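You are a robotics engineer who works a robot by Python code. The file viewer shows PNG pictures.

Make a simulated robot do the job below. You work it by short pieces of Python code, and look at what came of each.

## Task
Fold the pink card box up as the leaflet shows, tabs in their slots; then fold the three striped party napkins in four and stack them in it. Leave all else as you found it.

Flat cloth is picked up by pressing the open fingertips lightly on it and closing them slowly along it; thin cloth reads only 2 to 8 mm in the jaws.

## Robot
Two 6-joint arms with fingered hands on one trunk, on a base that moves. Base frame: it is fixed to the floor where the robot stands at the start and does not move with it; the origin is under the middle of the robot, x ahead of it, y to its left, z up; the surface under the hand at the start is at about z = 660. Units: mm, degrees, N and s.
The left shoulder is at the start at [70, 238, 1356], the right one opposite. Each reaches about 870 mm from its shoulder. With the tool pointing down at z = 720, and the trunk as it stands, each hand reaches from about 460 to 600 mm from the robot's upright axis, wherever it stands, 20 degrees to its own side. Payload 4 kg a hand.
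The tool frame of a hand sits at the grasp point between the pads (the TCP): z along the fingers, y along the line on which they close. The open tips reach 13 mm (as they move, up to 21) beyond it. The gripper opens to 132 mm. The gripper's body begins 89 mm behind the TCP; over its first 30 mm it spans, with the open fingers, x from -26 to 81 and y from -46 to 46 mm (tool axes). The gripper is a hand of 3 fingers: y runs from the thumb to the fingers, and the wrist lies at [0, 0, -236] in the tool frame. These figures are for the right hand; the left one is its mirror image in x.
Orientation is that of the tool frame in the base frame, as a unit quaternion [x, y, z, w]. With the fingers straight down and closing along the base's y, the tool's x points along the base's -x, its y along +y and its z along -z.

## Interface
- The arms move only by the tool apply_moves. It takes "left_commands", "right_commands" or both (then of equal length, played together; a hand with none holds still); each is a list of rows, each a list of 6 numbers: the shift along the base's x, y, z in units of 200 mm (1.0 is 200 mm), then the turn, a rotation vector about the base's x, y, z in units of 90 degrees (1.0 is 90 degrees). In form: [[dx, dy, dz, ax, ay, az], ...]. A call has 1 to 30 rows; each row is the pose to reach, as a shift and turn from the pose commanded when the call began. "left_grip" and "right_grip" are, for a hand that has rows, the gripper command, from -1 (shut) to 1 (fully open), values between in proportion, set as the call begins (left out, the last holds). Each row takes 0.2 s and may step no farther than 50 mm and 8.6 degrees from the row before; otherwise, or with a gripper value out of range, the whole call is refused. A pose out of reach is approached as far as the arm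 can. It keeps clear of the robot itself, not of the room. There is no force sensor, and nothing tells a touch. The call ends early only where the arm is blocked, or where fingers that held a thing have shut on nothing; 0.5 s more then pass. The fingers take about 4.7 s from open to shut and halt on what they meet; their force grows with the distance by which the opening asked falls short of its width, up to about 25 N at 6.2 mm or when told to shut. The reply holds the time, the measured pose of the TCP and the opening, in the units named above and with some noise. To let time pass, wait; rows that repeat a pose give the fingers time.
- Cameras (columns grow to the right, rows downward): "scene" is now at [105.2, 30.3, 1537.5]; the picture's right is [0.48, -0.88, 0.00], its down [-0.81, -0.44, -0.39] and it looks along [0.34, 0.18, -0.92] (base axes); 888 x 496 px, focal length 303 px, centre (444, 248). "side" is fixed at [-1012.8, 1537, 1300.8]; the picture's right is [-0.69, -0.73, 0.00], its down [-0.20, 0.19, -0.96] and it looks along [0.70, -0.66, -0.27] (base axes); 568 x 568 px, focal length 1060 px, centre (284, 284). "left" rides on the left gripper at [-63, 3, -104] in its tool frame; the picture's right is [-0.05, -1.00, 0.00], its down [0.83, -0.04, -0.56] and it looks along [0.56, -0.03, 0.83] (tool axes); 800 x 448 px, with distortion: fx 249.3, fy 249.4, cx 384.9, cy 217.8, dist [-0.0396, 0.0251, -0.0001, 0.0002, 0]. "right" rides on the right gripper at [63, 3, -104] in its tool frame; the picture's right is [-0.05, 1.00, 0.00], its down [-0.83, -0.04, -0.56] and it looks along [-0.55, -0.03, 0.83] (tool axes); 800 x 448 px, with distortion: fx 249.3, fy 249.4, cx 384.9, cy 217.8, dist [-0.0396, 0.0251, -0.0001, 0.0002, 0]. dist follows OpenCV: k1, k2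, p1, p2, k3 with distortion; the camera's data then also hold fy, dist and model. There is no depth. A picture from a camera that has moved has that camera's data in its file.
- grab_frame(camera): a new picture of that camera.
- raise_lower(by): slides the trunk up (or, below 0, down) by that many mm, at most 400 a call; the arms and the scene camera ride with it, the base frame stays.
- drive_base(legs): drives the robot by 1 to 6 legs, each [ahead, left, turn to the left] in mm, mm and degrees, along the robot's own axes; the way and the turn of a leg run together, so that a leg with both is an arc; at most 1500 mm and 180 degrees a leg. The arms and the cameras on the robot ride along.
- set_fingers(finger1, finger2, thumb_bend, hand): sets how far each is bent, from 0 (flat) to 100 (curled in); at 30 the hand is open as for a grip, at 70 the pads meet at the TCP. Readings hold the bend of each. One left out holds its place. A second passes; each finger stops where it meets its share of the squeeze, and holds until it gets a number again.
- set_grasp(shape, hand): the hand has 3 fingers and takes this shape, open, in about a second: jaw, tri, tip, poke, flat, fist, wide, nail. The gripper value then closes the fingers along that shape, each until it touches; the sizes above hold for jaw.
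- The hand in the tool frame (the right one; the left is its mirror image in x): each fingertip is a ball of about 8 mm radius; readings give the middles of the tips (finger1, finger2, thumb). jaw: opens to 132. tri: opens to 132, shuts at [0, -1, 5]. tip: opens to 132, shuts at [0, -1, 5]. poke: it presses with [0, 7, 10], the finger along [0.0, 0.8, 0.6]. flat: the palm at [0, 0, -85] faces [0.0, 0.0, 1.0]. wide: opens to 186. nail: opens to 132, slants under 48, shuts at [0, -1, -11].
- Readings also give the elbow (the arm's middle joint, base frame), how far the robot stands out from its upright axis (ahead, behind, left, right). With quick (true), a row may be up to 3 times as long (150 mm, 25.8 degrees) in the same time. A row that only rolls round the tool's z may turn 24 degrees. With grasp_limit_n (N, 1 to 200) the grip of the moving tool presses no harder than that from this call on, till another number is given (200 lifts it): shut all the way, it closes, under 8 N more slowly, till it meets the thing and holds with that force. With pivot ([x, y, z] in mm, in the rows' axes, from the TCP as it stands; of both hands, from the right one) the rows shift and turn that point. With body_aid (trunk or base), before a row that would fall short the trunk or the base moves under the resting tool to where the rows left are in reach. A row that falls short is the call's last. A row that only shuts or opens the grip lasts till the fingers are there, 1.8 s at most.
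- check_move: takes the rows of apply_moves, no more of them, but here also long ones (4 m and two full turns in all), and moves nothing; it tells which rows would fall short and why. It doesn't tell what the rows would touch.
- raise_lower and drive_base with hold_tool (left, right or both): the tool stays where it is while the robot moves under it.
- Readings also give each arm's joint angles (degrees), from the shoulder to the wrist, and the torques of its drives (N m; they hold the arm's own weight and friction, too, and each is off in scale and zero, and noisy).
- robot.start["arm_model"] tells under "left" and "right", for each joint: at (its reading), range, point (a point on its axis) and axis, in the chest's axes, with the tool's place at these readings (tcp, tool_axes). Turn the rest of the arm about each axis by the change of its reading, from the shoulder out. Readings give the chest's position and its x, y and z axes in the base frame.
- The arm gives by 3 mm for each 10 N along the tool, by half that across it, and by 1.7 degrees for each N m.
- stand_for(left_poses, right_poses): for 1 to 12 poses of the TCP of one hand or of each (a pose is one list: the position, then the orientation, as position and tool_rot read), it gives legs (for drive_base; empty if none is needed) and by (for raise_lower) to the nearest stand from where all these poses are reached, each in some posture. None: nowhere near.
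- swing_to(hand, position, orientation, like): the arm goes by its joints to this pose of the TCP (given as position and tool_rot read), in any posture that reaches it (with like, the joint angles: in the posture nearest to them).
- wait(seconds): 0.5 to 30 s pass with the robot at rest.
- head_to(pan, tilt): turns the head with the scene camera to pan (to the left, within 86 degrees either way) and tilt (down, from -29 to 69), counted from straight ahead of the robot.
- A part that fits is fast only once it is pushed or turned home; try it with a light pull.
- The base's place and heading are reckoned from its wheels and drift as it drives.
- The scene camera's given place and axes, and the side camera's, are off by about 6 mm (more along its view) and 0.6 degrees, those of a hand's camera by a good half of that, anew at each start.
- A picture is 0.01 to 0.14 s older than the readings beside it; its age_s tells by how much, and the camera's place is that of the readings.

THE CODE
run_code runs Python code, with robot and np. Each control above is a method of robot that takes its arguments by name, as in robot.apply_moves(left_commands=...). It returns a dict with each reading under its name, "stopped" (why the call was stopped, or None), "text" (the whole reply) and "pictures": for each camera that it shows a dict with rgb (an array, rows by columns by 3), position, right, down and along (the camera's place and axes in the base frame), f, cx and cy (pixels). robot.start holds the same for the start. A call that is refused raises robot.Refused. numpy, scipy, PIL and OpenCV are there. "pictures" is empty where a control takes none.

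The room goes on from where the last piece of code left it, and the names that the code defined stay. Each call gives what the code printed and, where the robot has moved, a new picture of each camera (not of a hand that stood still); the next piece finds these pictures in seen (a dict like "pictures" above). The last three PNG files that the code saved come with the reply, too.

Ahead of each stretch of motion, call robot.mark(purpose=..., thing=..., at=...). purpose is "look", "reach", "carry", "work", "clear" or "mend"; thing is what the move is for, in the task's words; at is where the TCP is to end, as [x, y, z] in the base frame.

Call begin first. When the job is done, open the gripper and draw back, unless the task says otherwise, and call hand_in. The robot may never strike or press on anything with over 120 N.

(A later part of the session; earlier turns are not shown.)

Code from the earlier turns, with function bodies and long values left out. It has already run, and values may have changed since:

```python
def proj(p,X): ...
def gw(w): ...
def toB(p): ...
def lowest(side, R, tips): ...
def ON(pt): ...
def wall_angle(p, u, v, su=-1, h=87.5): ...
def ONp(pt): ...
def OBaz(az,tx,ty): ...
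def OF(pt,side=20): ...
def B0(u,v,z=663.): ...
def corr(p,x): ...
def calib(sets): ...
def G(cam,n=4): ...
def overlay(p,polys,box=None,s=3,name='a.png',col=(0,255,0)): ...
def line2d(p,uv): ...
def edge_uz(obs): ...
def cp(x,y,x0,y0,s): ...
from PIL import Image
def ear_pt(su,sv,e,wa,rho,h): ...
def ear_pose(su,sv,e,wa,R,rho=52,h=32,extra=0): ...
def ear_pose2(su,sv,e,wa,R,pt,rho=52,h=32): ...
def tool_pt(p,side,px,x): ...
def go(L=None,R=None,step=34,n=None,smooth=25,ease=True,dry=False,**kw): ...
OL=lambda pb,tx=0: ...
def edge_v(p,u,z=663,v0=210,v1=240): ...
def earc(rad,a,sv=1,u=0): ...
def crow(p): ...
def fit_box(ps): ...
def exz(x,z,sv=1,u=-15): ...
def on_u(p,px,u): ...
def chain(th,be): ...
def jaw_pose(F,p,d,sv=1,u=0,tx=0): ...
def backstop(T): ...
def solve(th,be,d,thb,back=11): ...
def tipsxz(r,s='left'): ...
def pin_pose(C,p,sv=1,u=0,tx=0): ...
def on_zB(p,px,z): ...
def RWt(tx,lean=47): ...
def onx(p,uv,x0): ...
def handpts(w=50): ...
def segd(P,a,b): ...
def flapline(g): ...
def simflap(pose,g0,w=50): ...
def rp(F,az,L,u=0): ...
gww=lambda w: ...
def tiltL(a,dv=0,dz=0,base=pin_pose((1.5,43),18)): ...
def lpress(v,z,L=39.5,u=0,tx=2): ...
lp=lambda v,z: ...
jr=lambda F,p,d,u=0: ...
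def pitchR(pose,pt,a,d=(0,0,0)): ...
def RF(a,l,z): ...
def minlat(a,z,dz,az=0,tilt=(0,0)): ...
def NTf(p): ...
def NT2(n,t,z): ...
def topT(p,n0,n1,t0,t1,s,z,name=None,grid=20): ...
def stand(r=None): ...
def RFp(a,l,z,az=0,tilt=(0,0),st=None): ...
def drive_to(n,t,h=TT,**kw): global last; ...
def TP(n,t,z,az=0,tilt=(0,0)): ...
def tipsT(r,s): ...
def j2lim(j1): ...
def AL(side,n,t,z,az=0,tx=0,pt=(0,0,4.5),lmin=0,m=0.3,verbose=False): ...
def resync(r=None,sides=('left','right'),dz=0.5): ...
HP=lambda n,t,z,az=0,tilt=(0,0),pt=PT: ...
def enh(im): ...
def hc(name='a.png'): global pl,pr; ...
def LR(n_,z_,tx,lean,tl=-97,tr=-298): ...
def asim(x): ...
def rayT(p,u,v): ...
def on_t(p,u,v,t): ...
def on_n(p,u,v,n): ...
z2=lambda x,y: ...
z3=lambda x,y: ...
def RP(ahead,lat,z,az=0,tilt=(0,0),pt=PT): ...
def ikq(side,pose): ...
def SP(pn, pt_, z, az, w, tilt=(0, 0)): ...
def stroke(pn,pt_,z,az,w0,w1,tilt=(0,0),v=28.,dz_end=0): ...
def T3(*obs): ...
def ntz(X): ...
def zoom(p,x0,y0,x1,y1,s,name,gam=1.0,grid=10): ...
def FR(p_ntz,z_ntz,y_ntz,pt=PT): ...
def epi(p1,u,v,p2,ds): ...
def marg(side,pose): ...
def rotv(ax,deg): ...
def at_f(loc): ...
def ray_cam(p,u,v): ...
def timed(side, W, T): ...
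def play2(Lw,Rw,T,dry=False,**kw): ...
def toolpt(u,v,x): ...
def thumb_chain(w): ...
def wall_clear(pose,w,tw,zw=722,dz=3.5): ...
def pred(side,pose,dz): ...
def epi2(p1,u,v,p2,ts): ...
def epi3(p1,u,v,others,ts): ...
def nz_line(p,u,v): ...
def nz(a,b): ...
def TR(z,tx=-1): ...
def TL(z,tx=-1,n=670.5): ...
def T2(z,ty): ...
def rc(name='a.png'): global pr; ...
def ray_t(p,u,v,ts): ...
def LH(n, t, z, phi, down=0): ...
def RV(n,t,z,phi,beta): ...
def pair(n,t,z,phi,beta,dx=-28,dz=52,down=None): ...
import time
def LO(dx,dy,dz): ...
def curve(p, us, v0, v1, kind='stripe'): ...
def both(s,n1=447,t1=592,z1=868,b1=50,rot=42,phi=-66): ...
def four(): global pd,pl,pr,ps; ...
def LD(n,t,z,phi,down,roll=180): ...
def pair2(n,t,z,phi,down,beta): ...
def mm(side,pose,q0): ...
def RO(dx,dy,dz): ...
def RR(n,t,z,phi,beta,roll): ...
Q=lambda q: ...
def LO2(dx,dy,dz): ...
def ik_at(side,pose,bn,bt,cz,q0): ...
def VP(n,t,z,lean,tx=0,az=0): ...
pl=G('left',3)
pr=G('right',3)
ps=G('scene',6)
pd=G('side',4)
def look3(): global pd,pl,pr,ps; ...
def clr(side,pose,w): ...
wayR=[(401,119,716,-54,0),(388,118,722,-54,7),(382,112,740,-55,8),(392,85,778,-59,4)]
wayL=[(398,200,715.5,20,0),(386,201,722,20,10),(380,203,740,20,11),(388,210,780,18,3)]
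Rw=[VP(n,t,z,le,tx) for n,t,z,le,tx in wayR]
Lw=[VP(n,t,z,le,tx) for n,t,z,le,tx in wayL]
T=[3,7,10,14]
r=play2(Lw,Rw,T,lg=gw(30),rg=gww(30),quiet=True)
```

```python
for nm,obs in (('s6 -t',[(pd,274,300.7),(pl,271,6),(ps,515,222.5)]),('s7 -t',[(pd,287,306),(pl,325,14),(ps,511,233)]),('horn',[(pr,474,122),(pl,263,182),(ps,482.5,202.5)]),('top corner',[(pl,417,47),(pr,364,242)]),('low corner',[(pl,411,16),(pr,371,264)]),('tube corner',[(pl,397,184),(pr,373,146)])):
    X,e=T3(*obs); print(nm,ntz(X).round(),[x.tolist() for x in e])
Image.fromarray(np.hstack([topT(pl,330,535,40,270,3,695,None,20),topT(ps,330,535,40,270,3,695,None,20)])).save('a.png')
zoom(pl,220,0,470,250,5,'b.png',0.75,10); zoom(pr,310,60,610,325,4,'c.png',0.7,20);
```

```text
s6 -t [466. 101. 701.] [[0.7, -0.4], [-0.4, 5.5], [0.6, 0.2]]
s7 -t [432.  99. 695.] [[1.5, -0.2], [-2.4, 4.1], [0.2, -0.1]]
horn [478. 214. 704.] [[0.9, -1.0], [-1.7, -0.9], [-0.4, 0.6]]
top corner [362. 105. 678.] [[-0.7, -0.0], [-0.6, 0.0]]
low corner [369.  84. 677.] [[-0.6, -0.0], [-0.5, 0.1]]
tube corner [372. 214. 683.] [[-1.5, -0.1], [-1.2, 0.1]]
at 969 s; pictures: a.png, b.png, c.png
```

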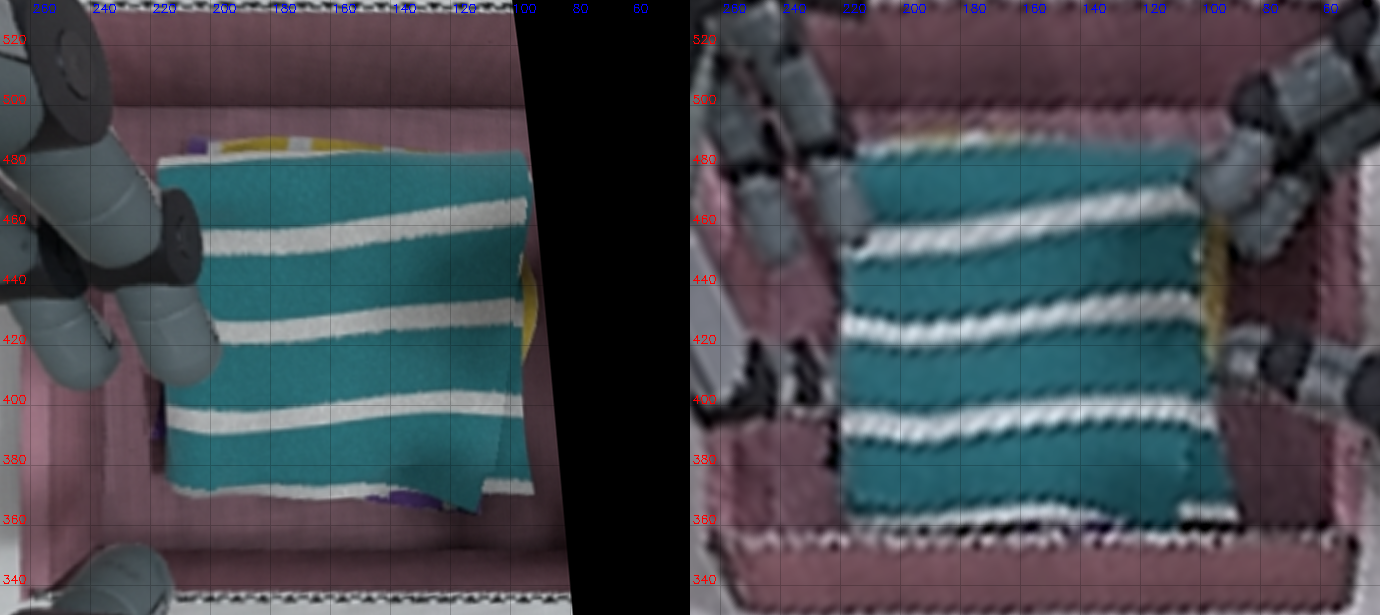

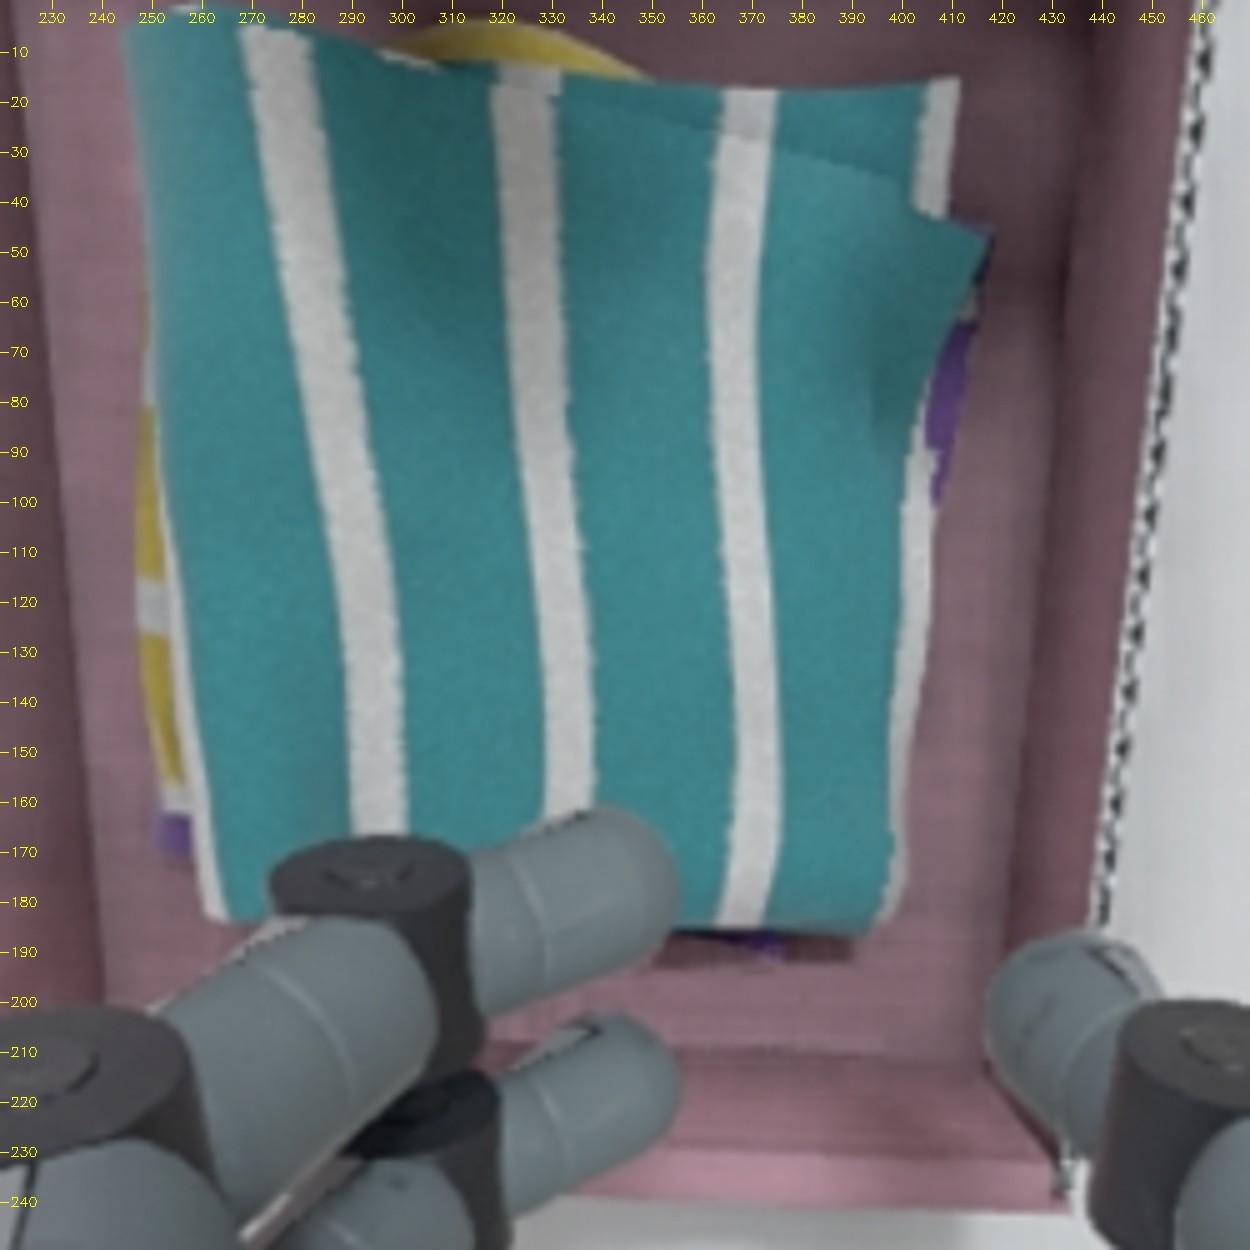

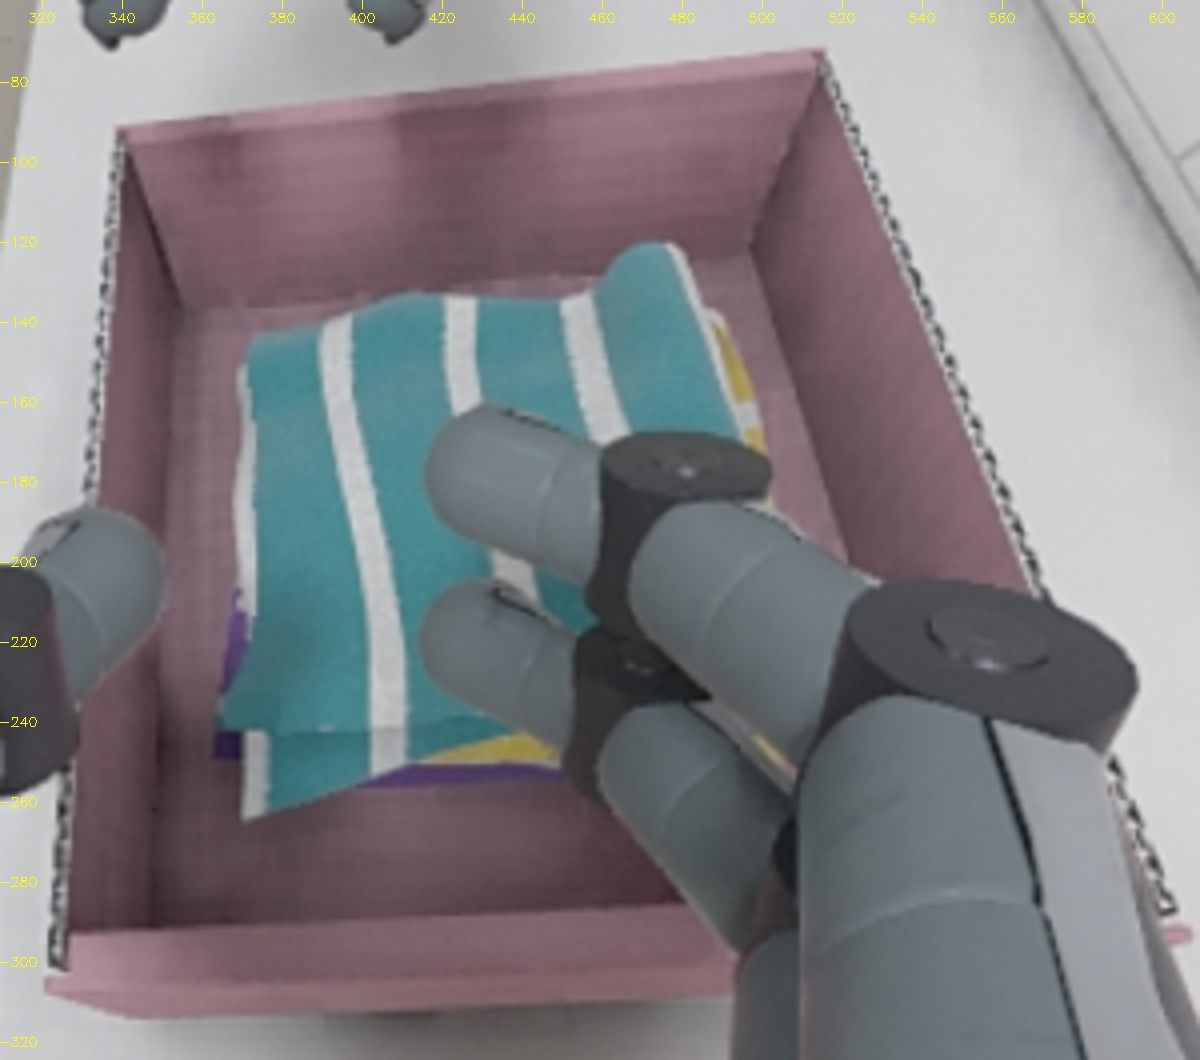

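```python
Rw=[VP(396,30,835,-52,0),VP(400,-40,880,-36,-4)]
Lw=[VP(394,240,840,18,0),VP(400,305,885,18,-4)]
T=[5,11]
for a,b in zip(Lw,Rw): print(marg('left',a),marg('right',b))
play2(Lw,Rw,T,dry=True)
robot.mark(purpose='clear',thing='pink card box with the napkins',at=Rw[-1][0].round().tolist())
r=play2(Lw,Rw,T,lg=1.0,rg=gww(132),quiet=True)
print(r['stopped'],tipsT(r,'left'),tipsT(r,'right'),r['left_width'],r['right_width'])
time.sleep(2.0)
pl=G('left',4); pr=G('right',4); ps=G('scene',8); pd=G('side',5)
c=NT2(432,155,700); u,v=proj(ps,c).astype(int); zoom(ps,u-65,v-55,u+65,v+55,9,'b.png',grid=0,gam=0.8)
zoom(pd,180,250,370,370,6,'c.png',grid=0,gam=0.8)
Image.fromarray(np.hstack([topT(pl,320,545,20,290,3,690,None,20),topT(pr,320,545,20,290,3,690,None,20)])).save('a.png')
```

```text
(0.0, 11.6, [15.0, 3.0, 0.0, 93.0, 22.0, -107.0, 6.0]) (0.0, 6.8, [15.0, -2.0, 0.0, 78.0, 50.0, -92.0, 2.0])
(0.0, 24.5, [15.0, 15.0, 0.0, 99.0, 35.0, -108.0, 9.0]) (0.0, 10.0, [15.0, 1.0, 0.0, 95.0, 38.0, -103.0, 9.0])
in reach
None [[473.0, 294.5, 893.3], [474.4, 317.5, 885.8], [325.5, 304.8, 879.2]] [[474.1, -31.0, 896.6], [476.0, -50.7, 881.5], [326.5, -39.6, 879.6]] 132.0 130.7
at 972 s; pictures: scene, right, left, side, b.png, c.png, a.png
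```

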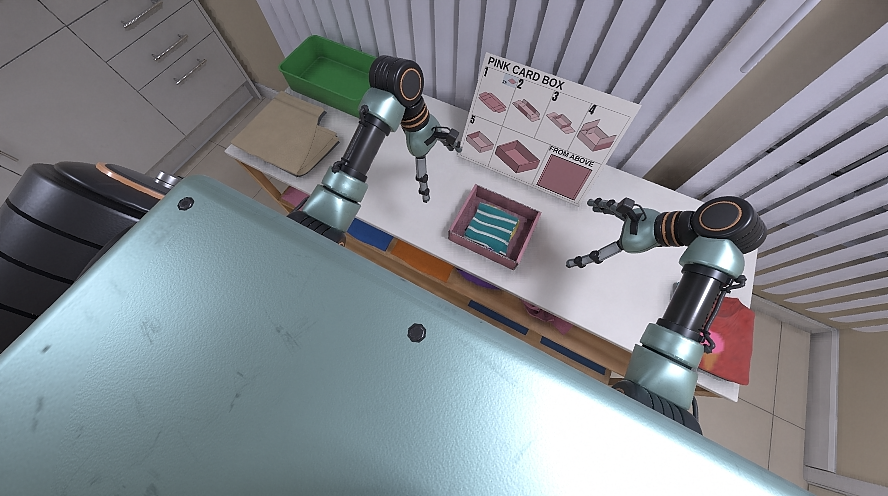

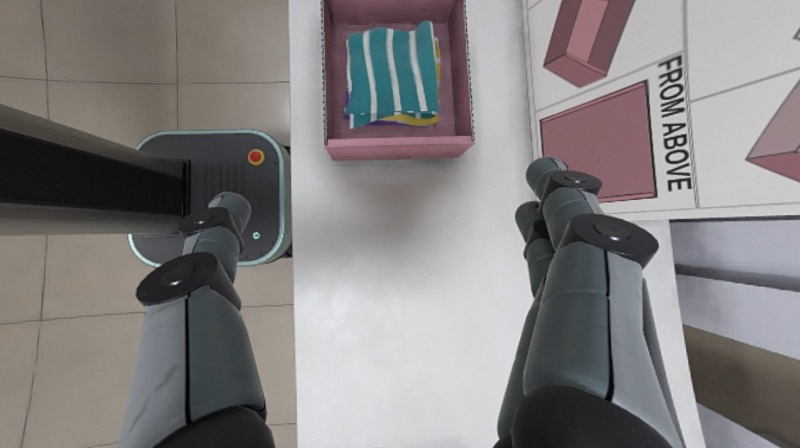

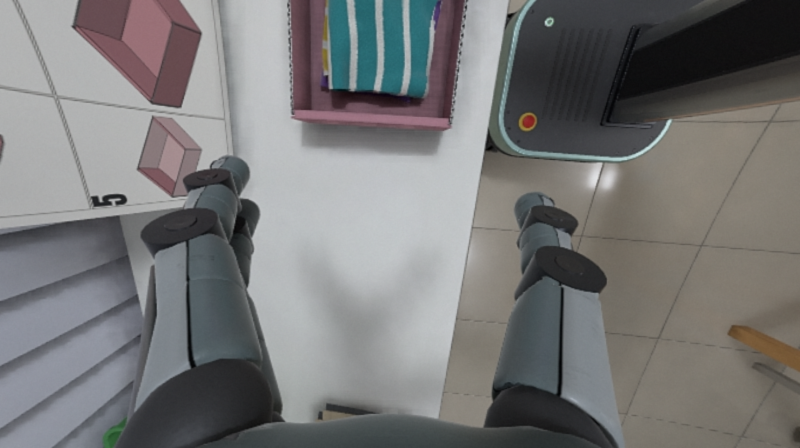

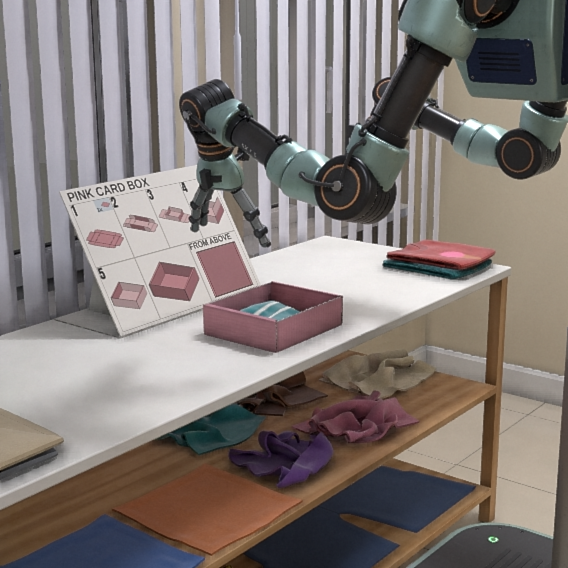

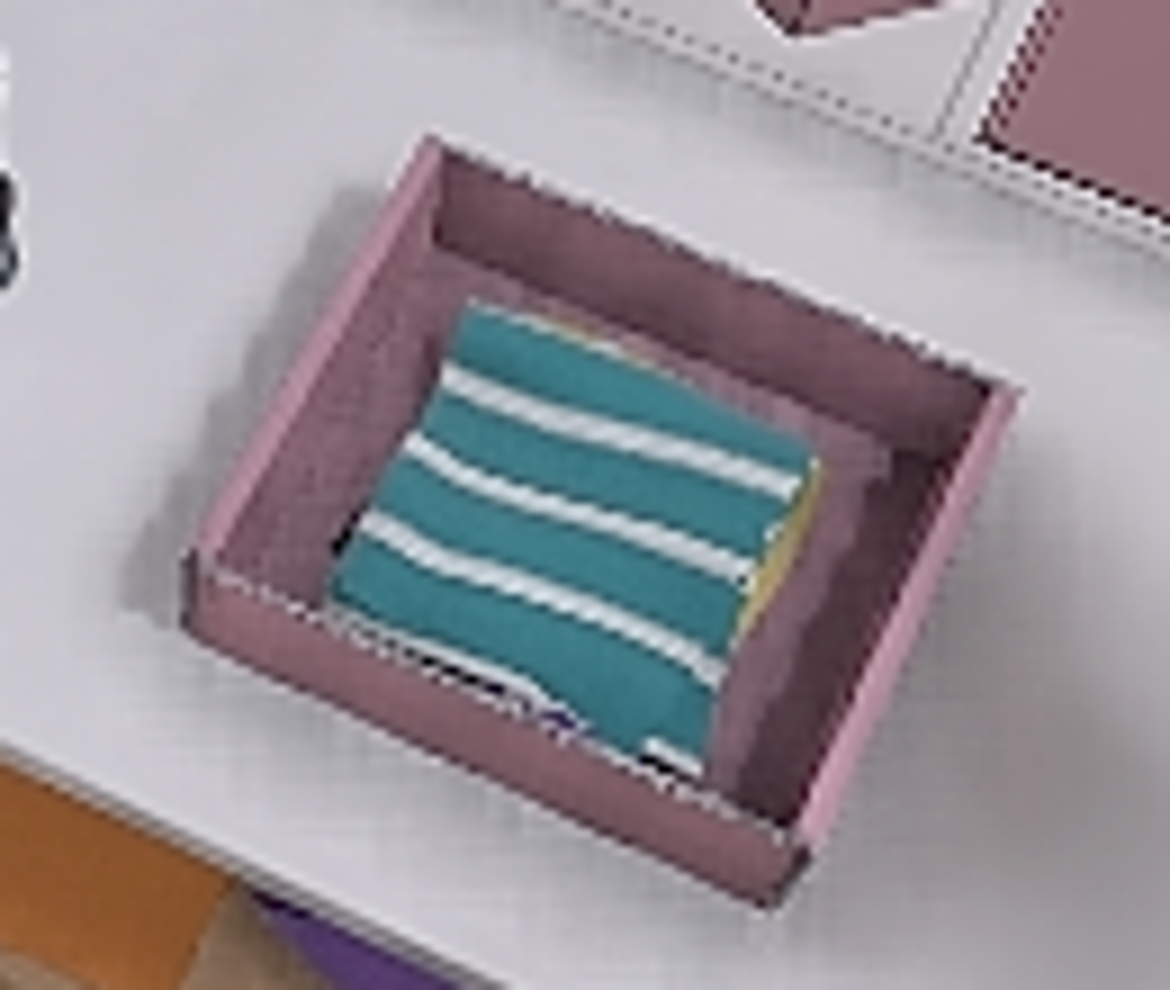

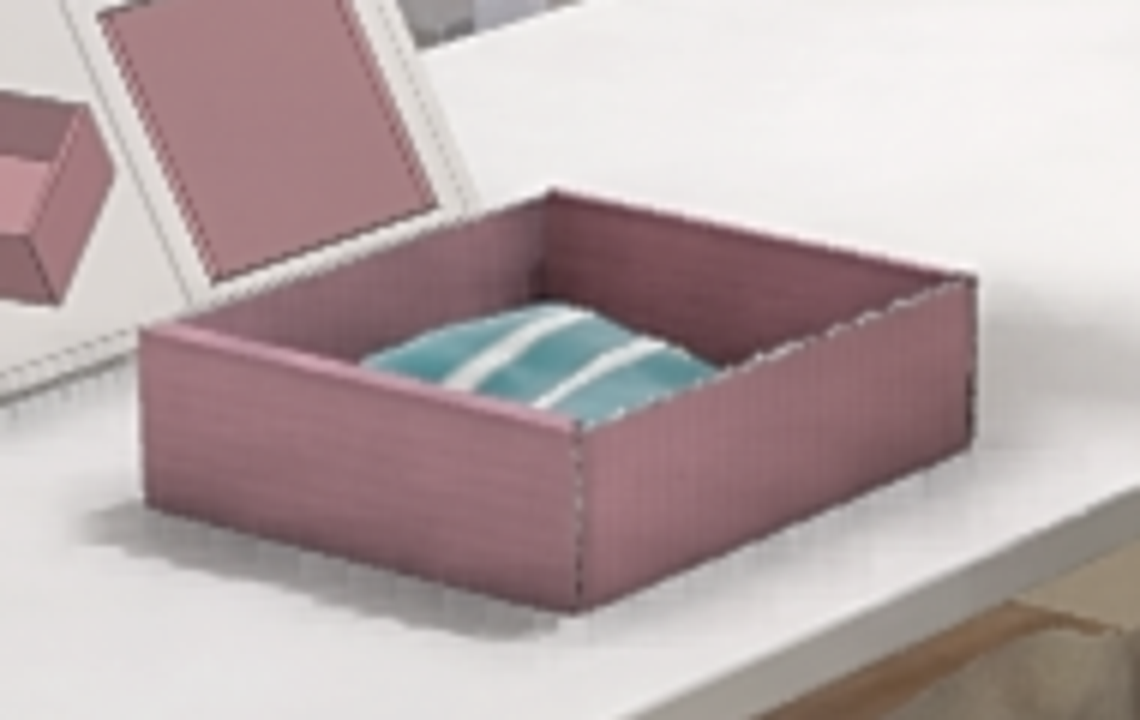

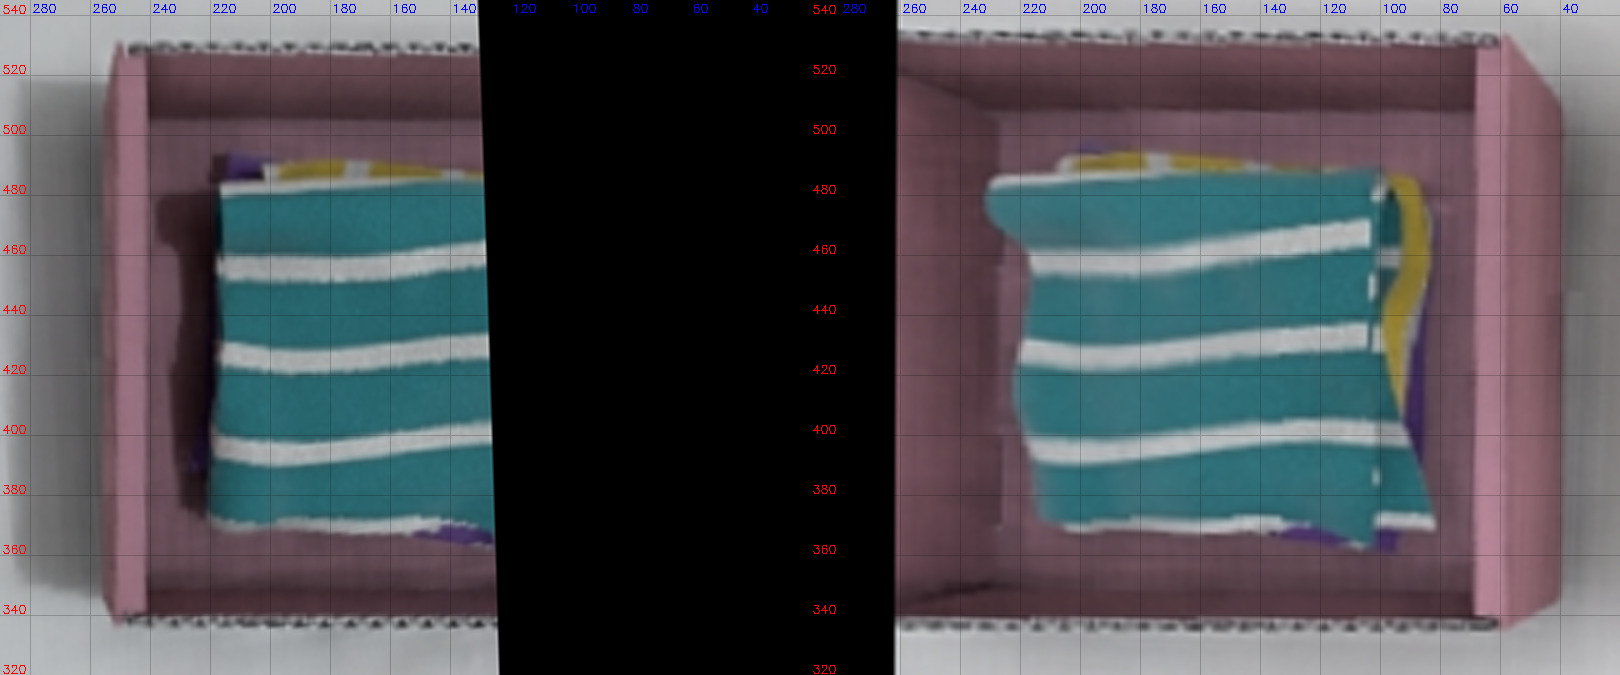

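```python
p0=robot.start['pictures']['side']['rgb']; p1=pd['rgb']
Image.fromarray(np.hstack([p0,p1])).resize((1704,852),Image.BICUBIC).save('a.png')
d=np.abs(p0.astype(float)-p1.astype(float)).mean(2)
Image.fromarray(np.clip(d*4,0,255).astype(np.uint8)).resize((1136,1136)).save('b.png')
s0=robot.start['pictures']['scene']['rgb']
Image.fromarray(np.vstack([s0,ps['rgb']])).resize((1332,1488),Image.BICUBIC).save('c.png')
```

```text
at 972 s; pictures: a.png, b.png, c.png
```

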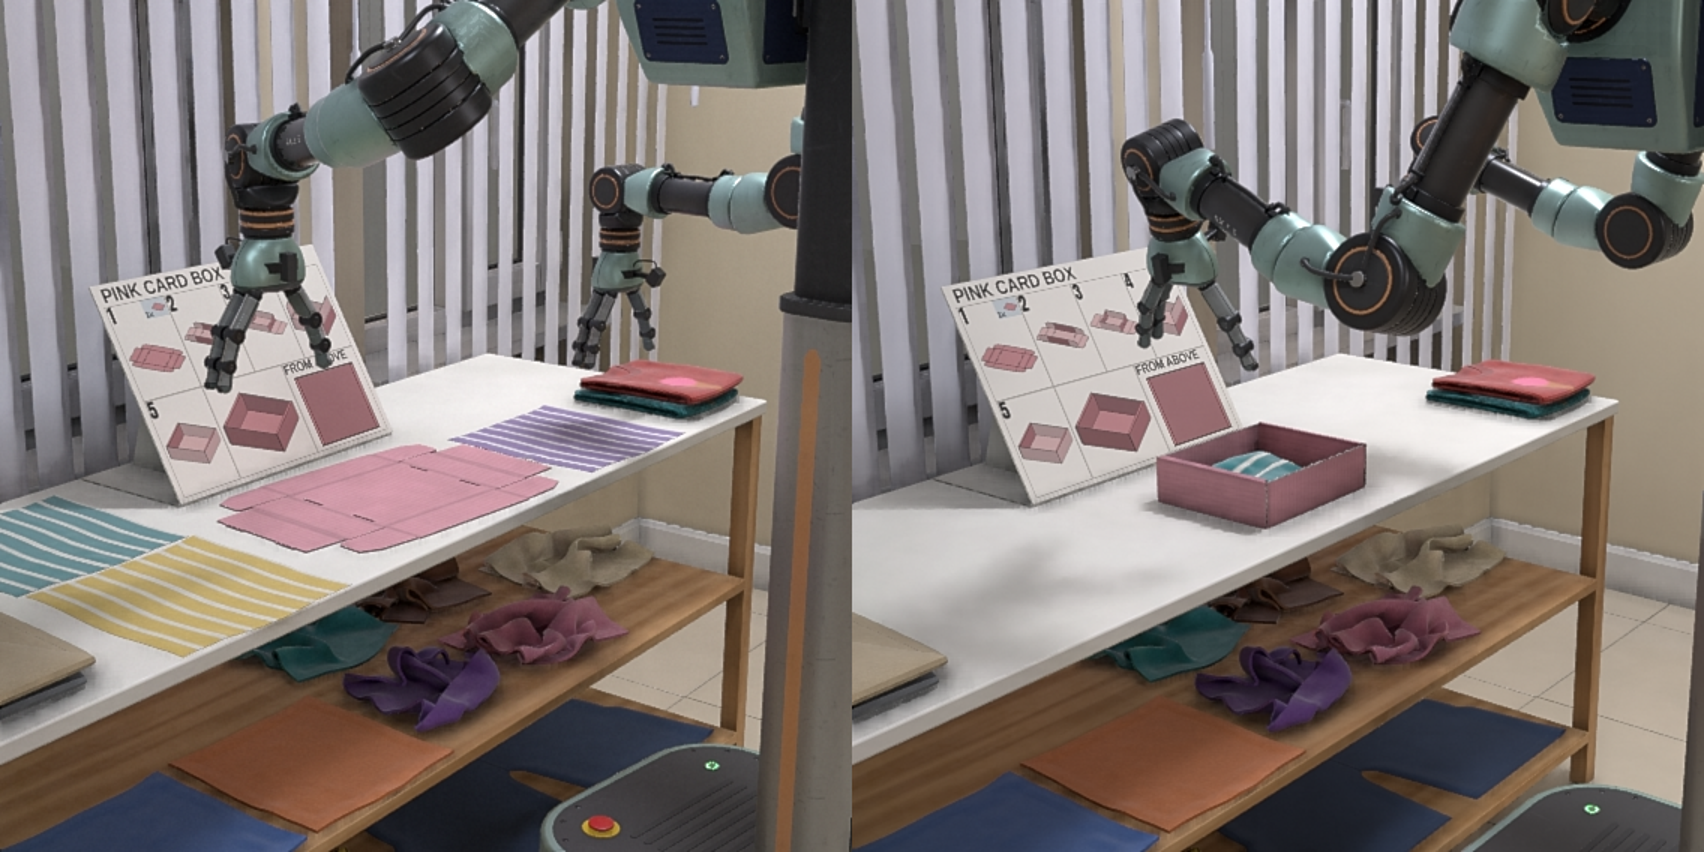

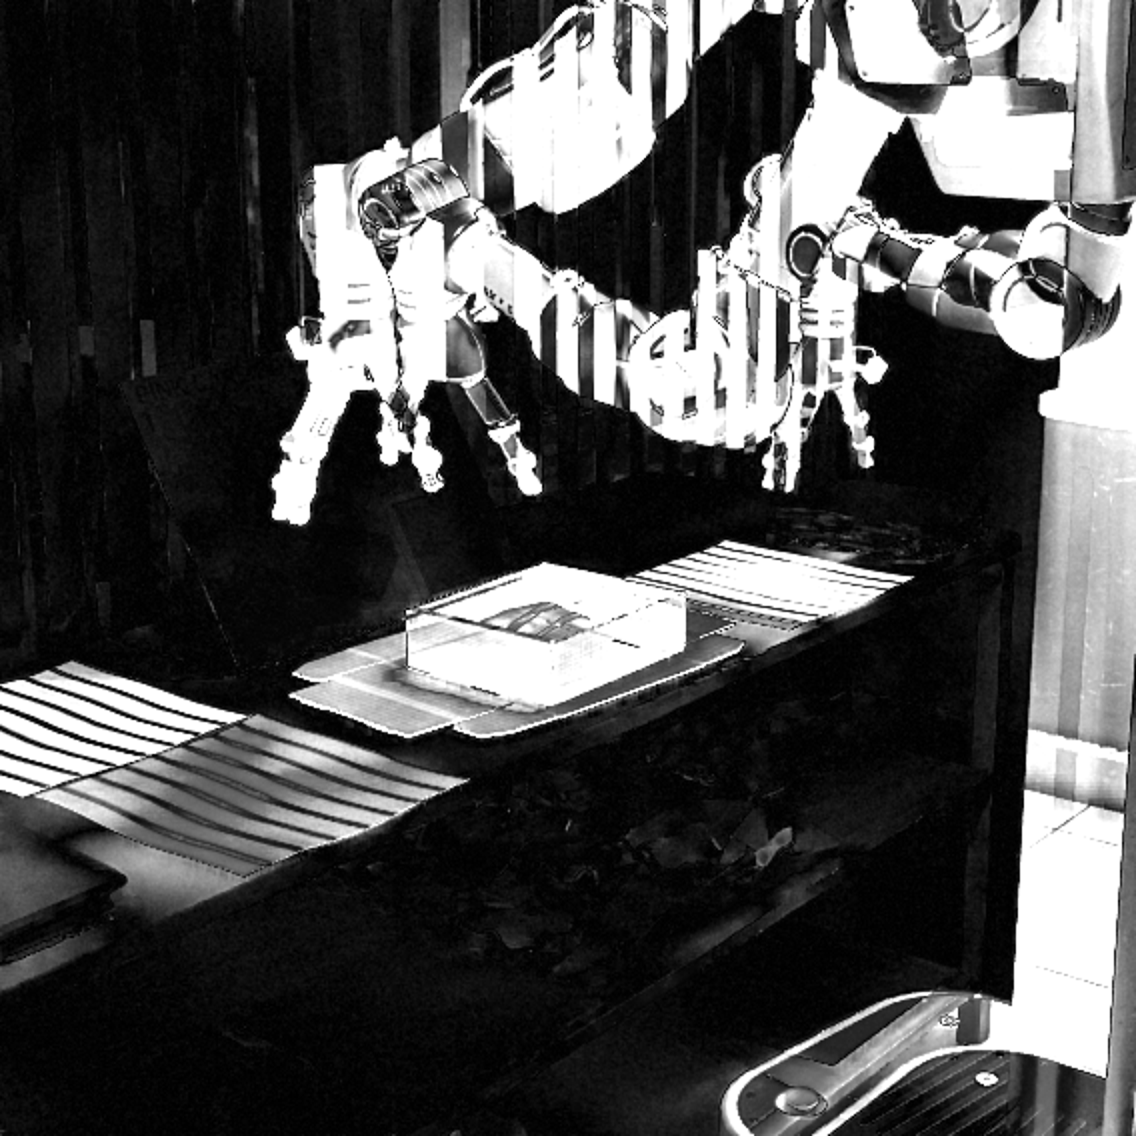

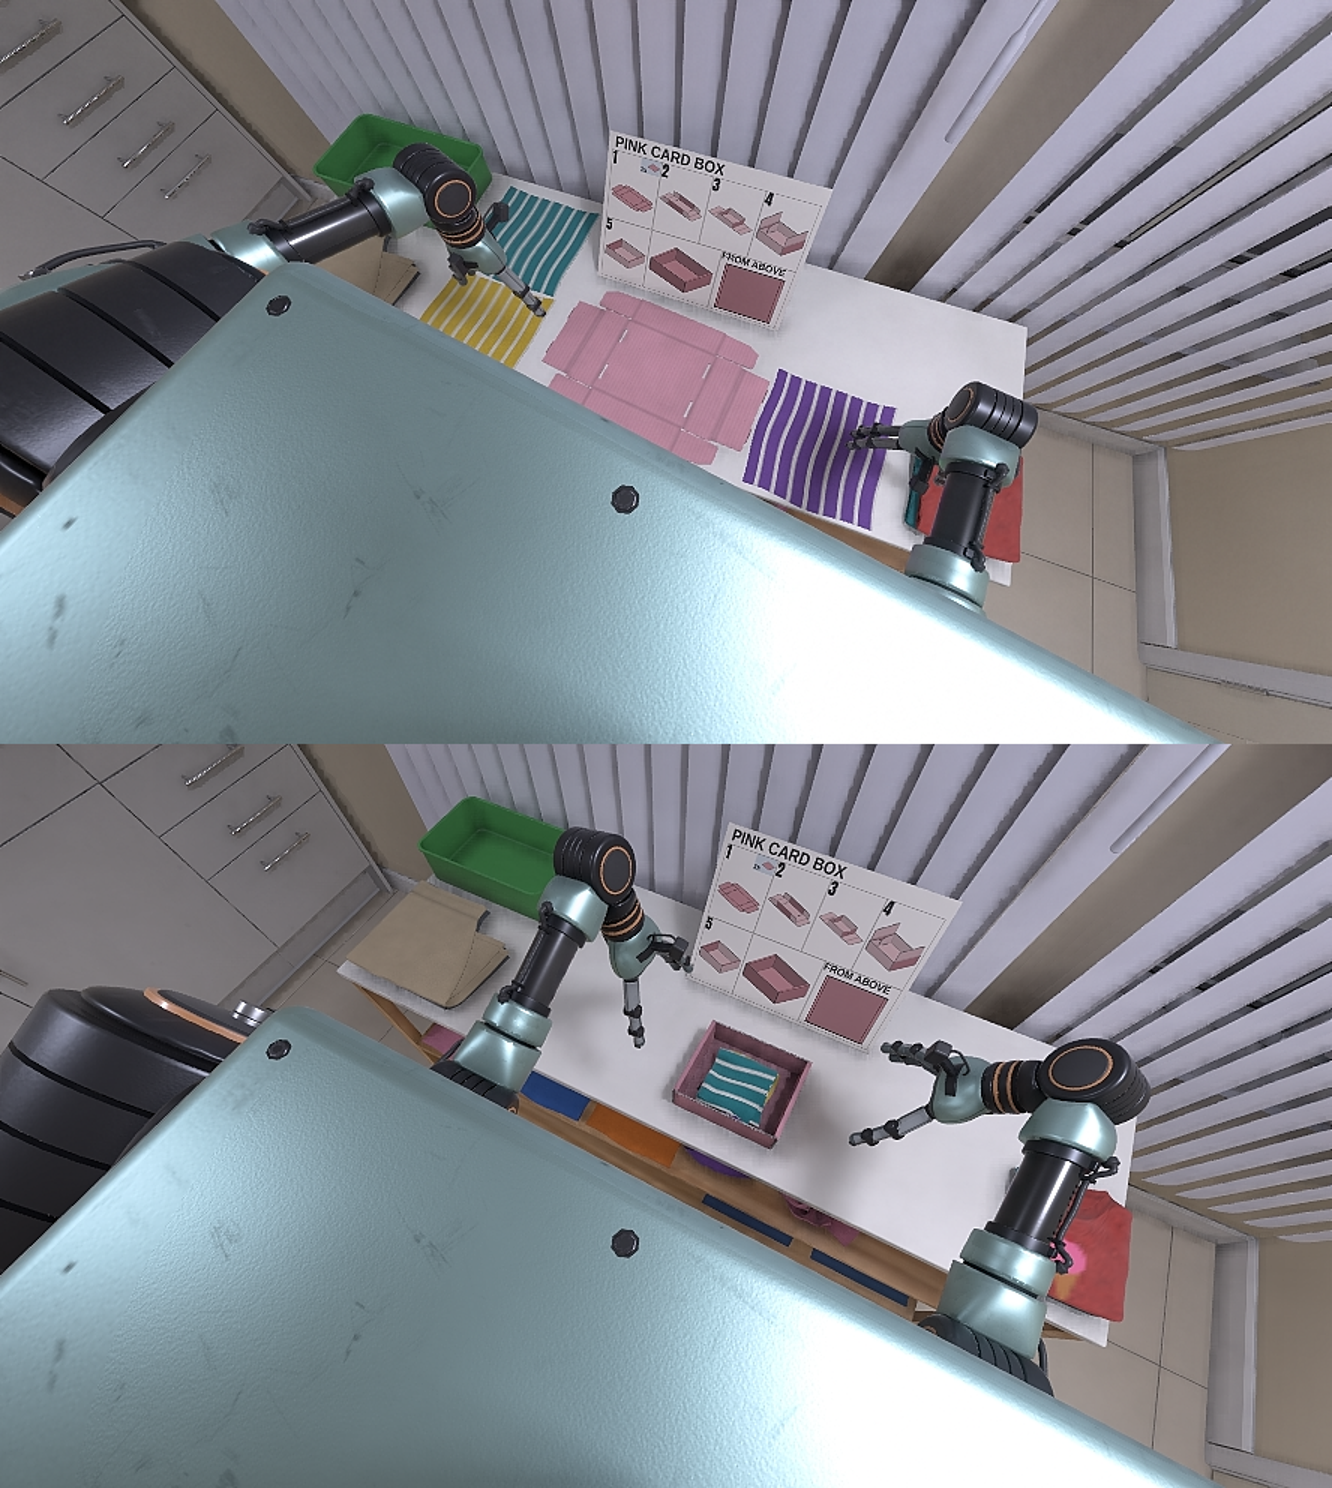

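Request:
hand_in()

```text
Handed in.
```

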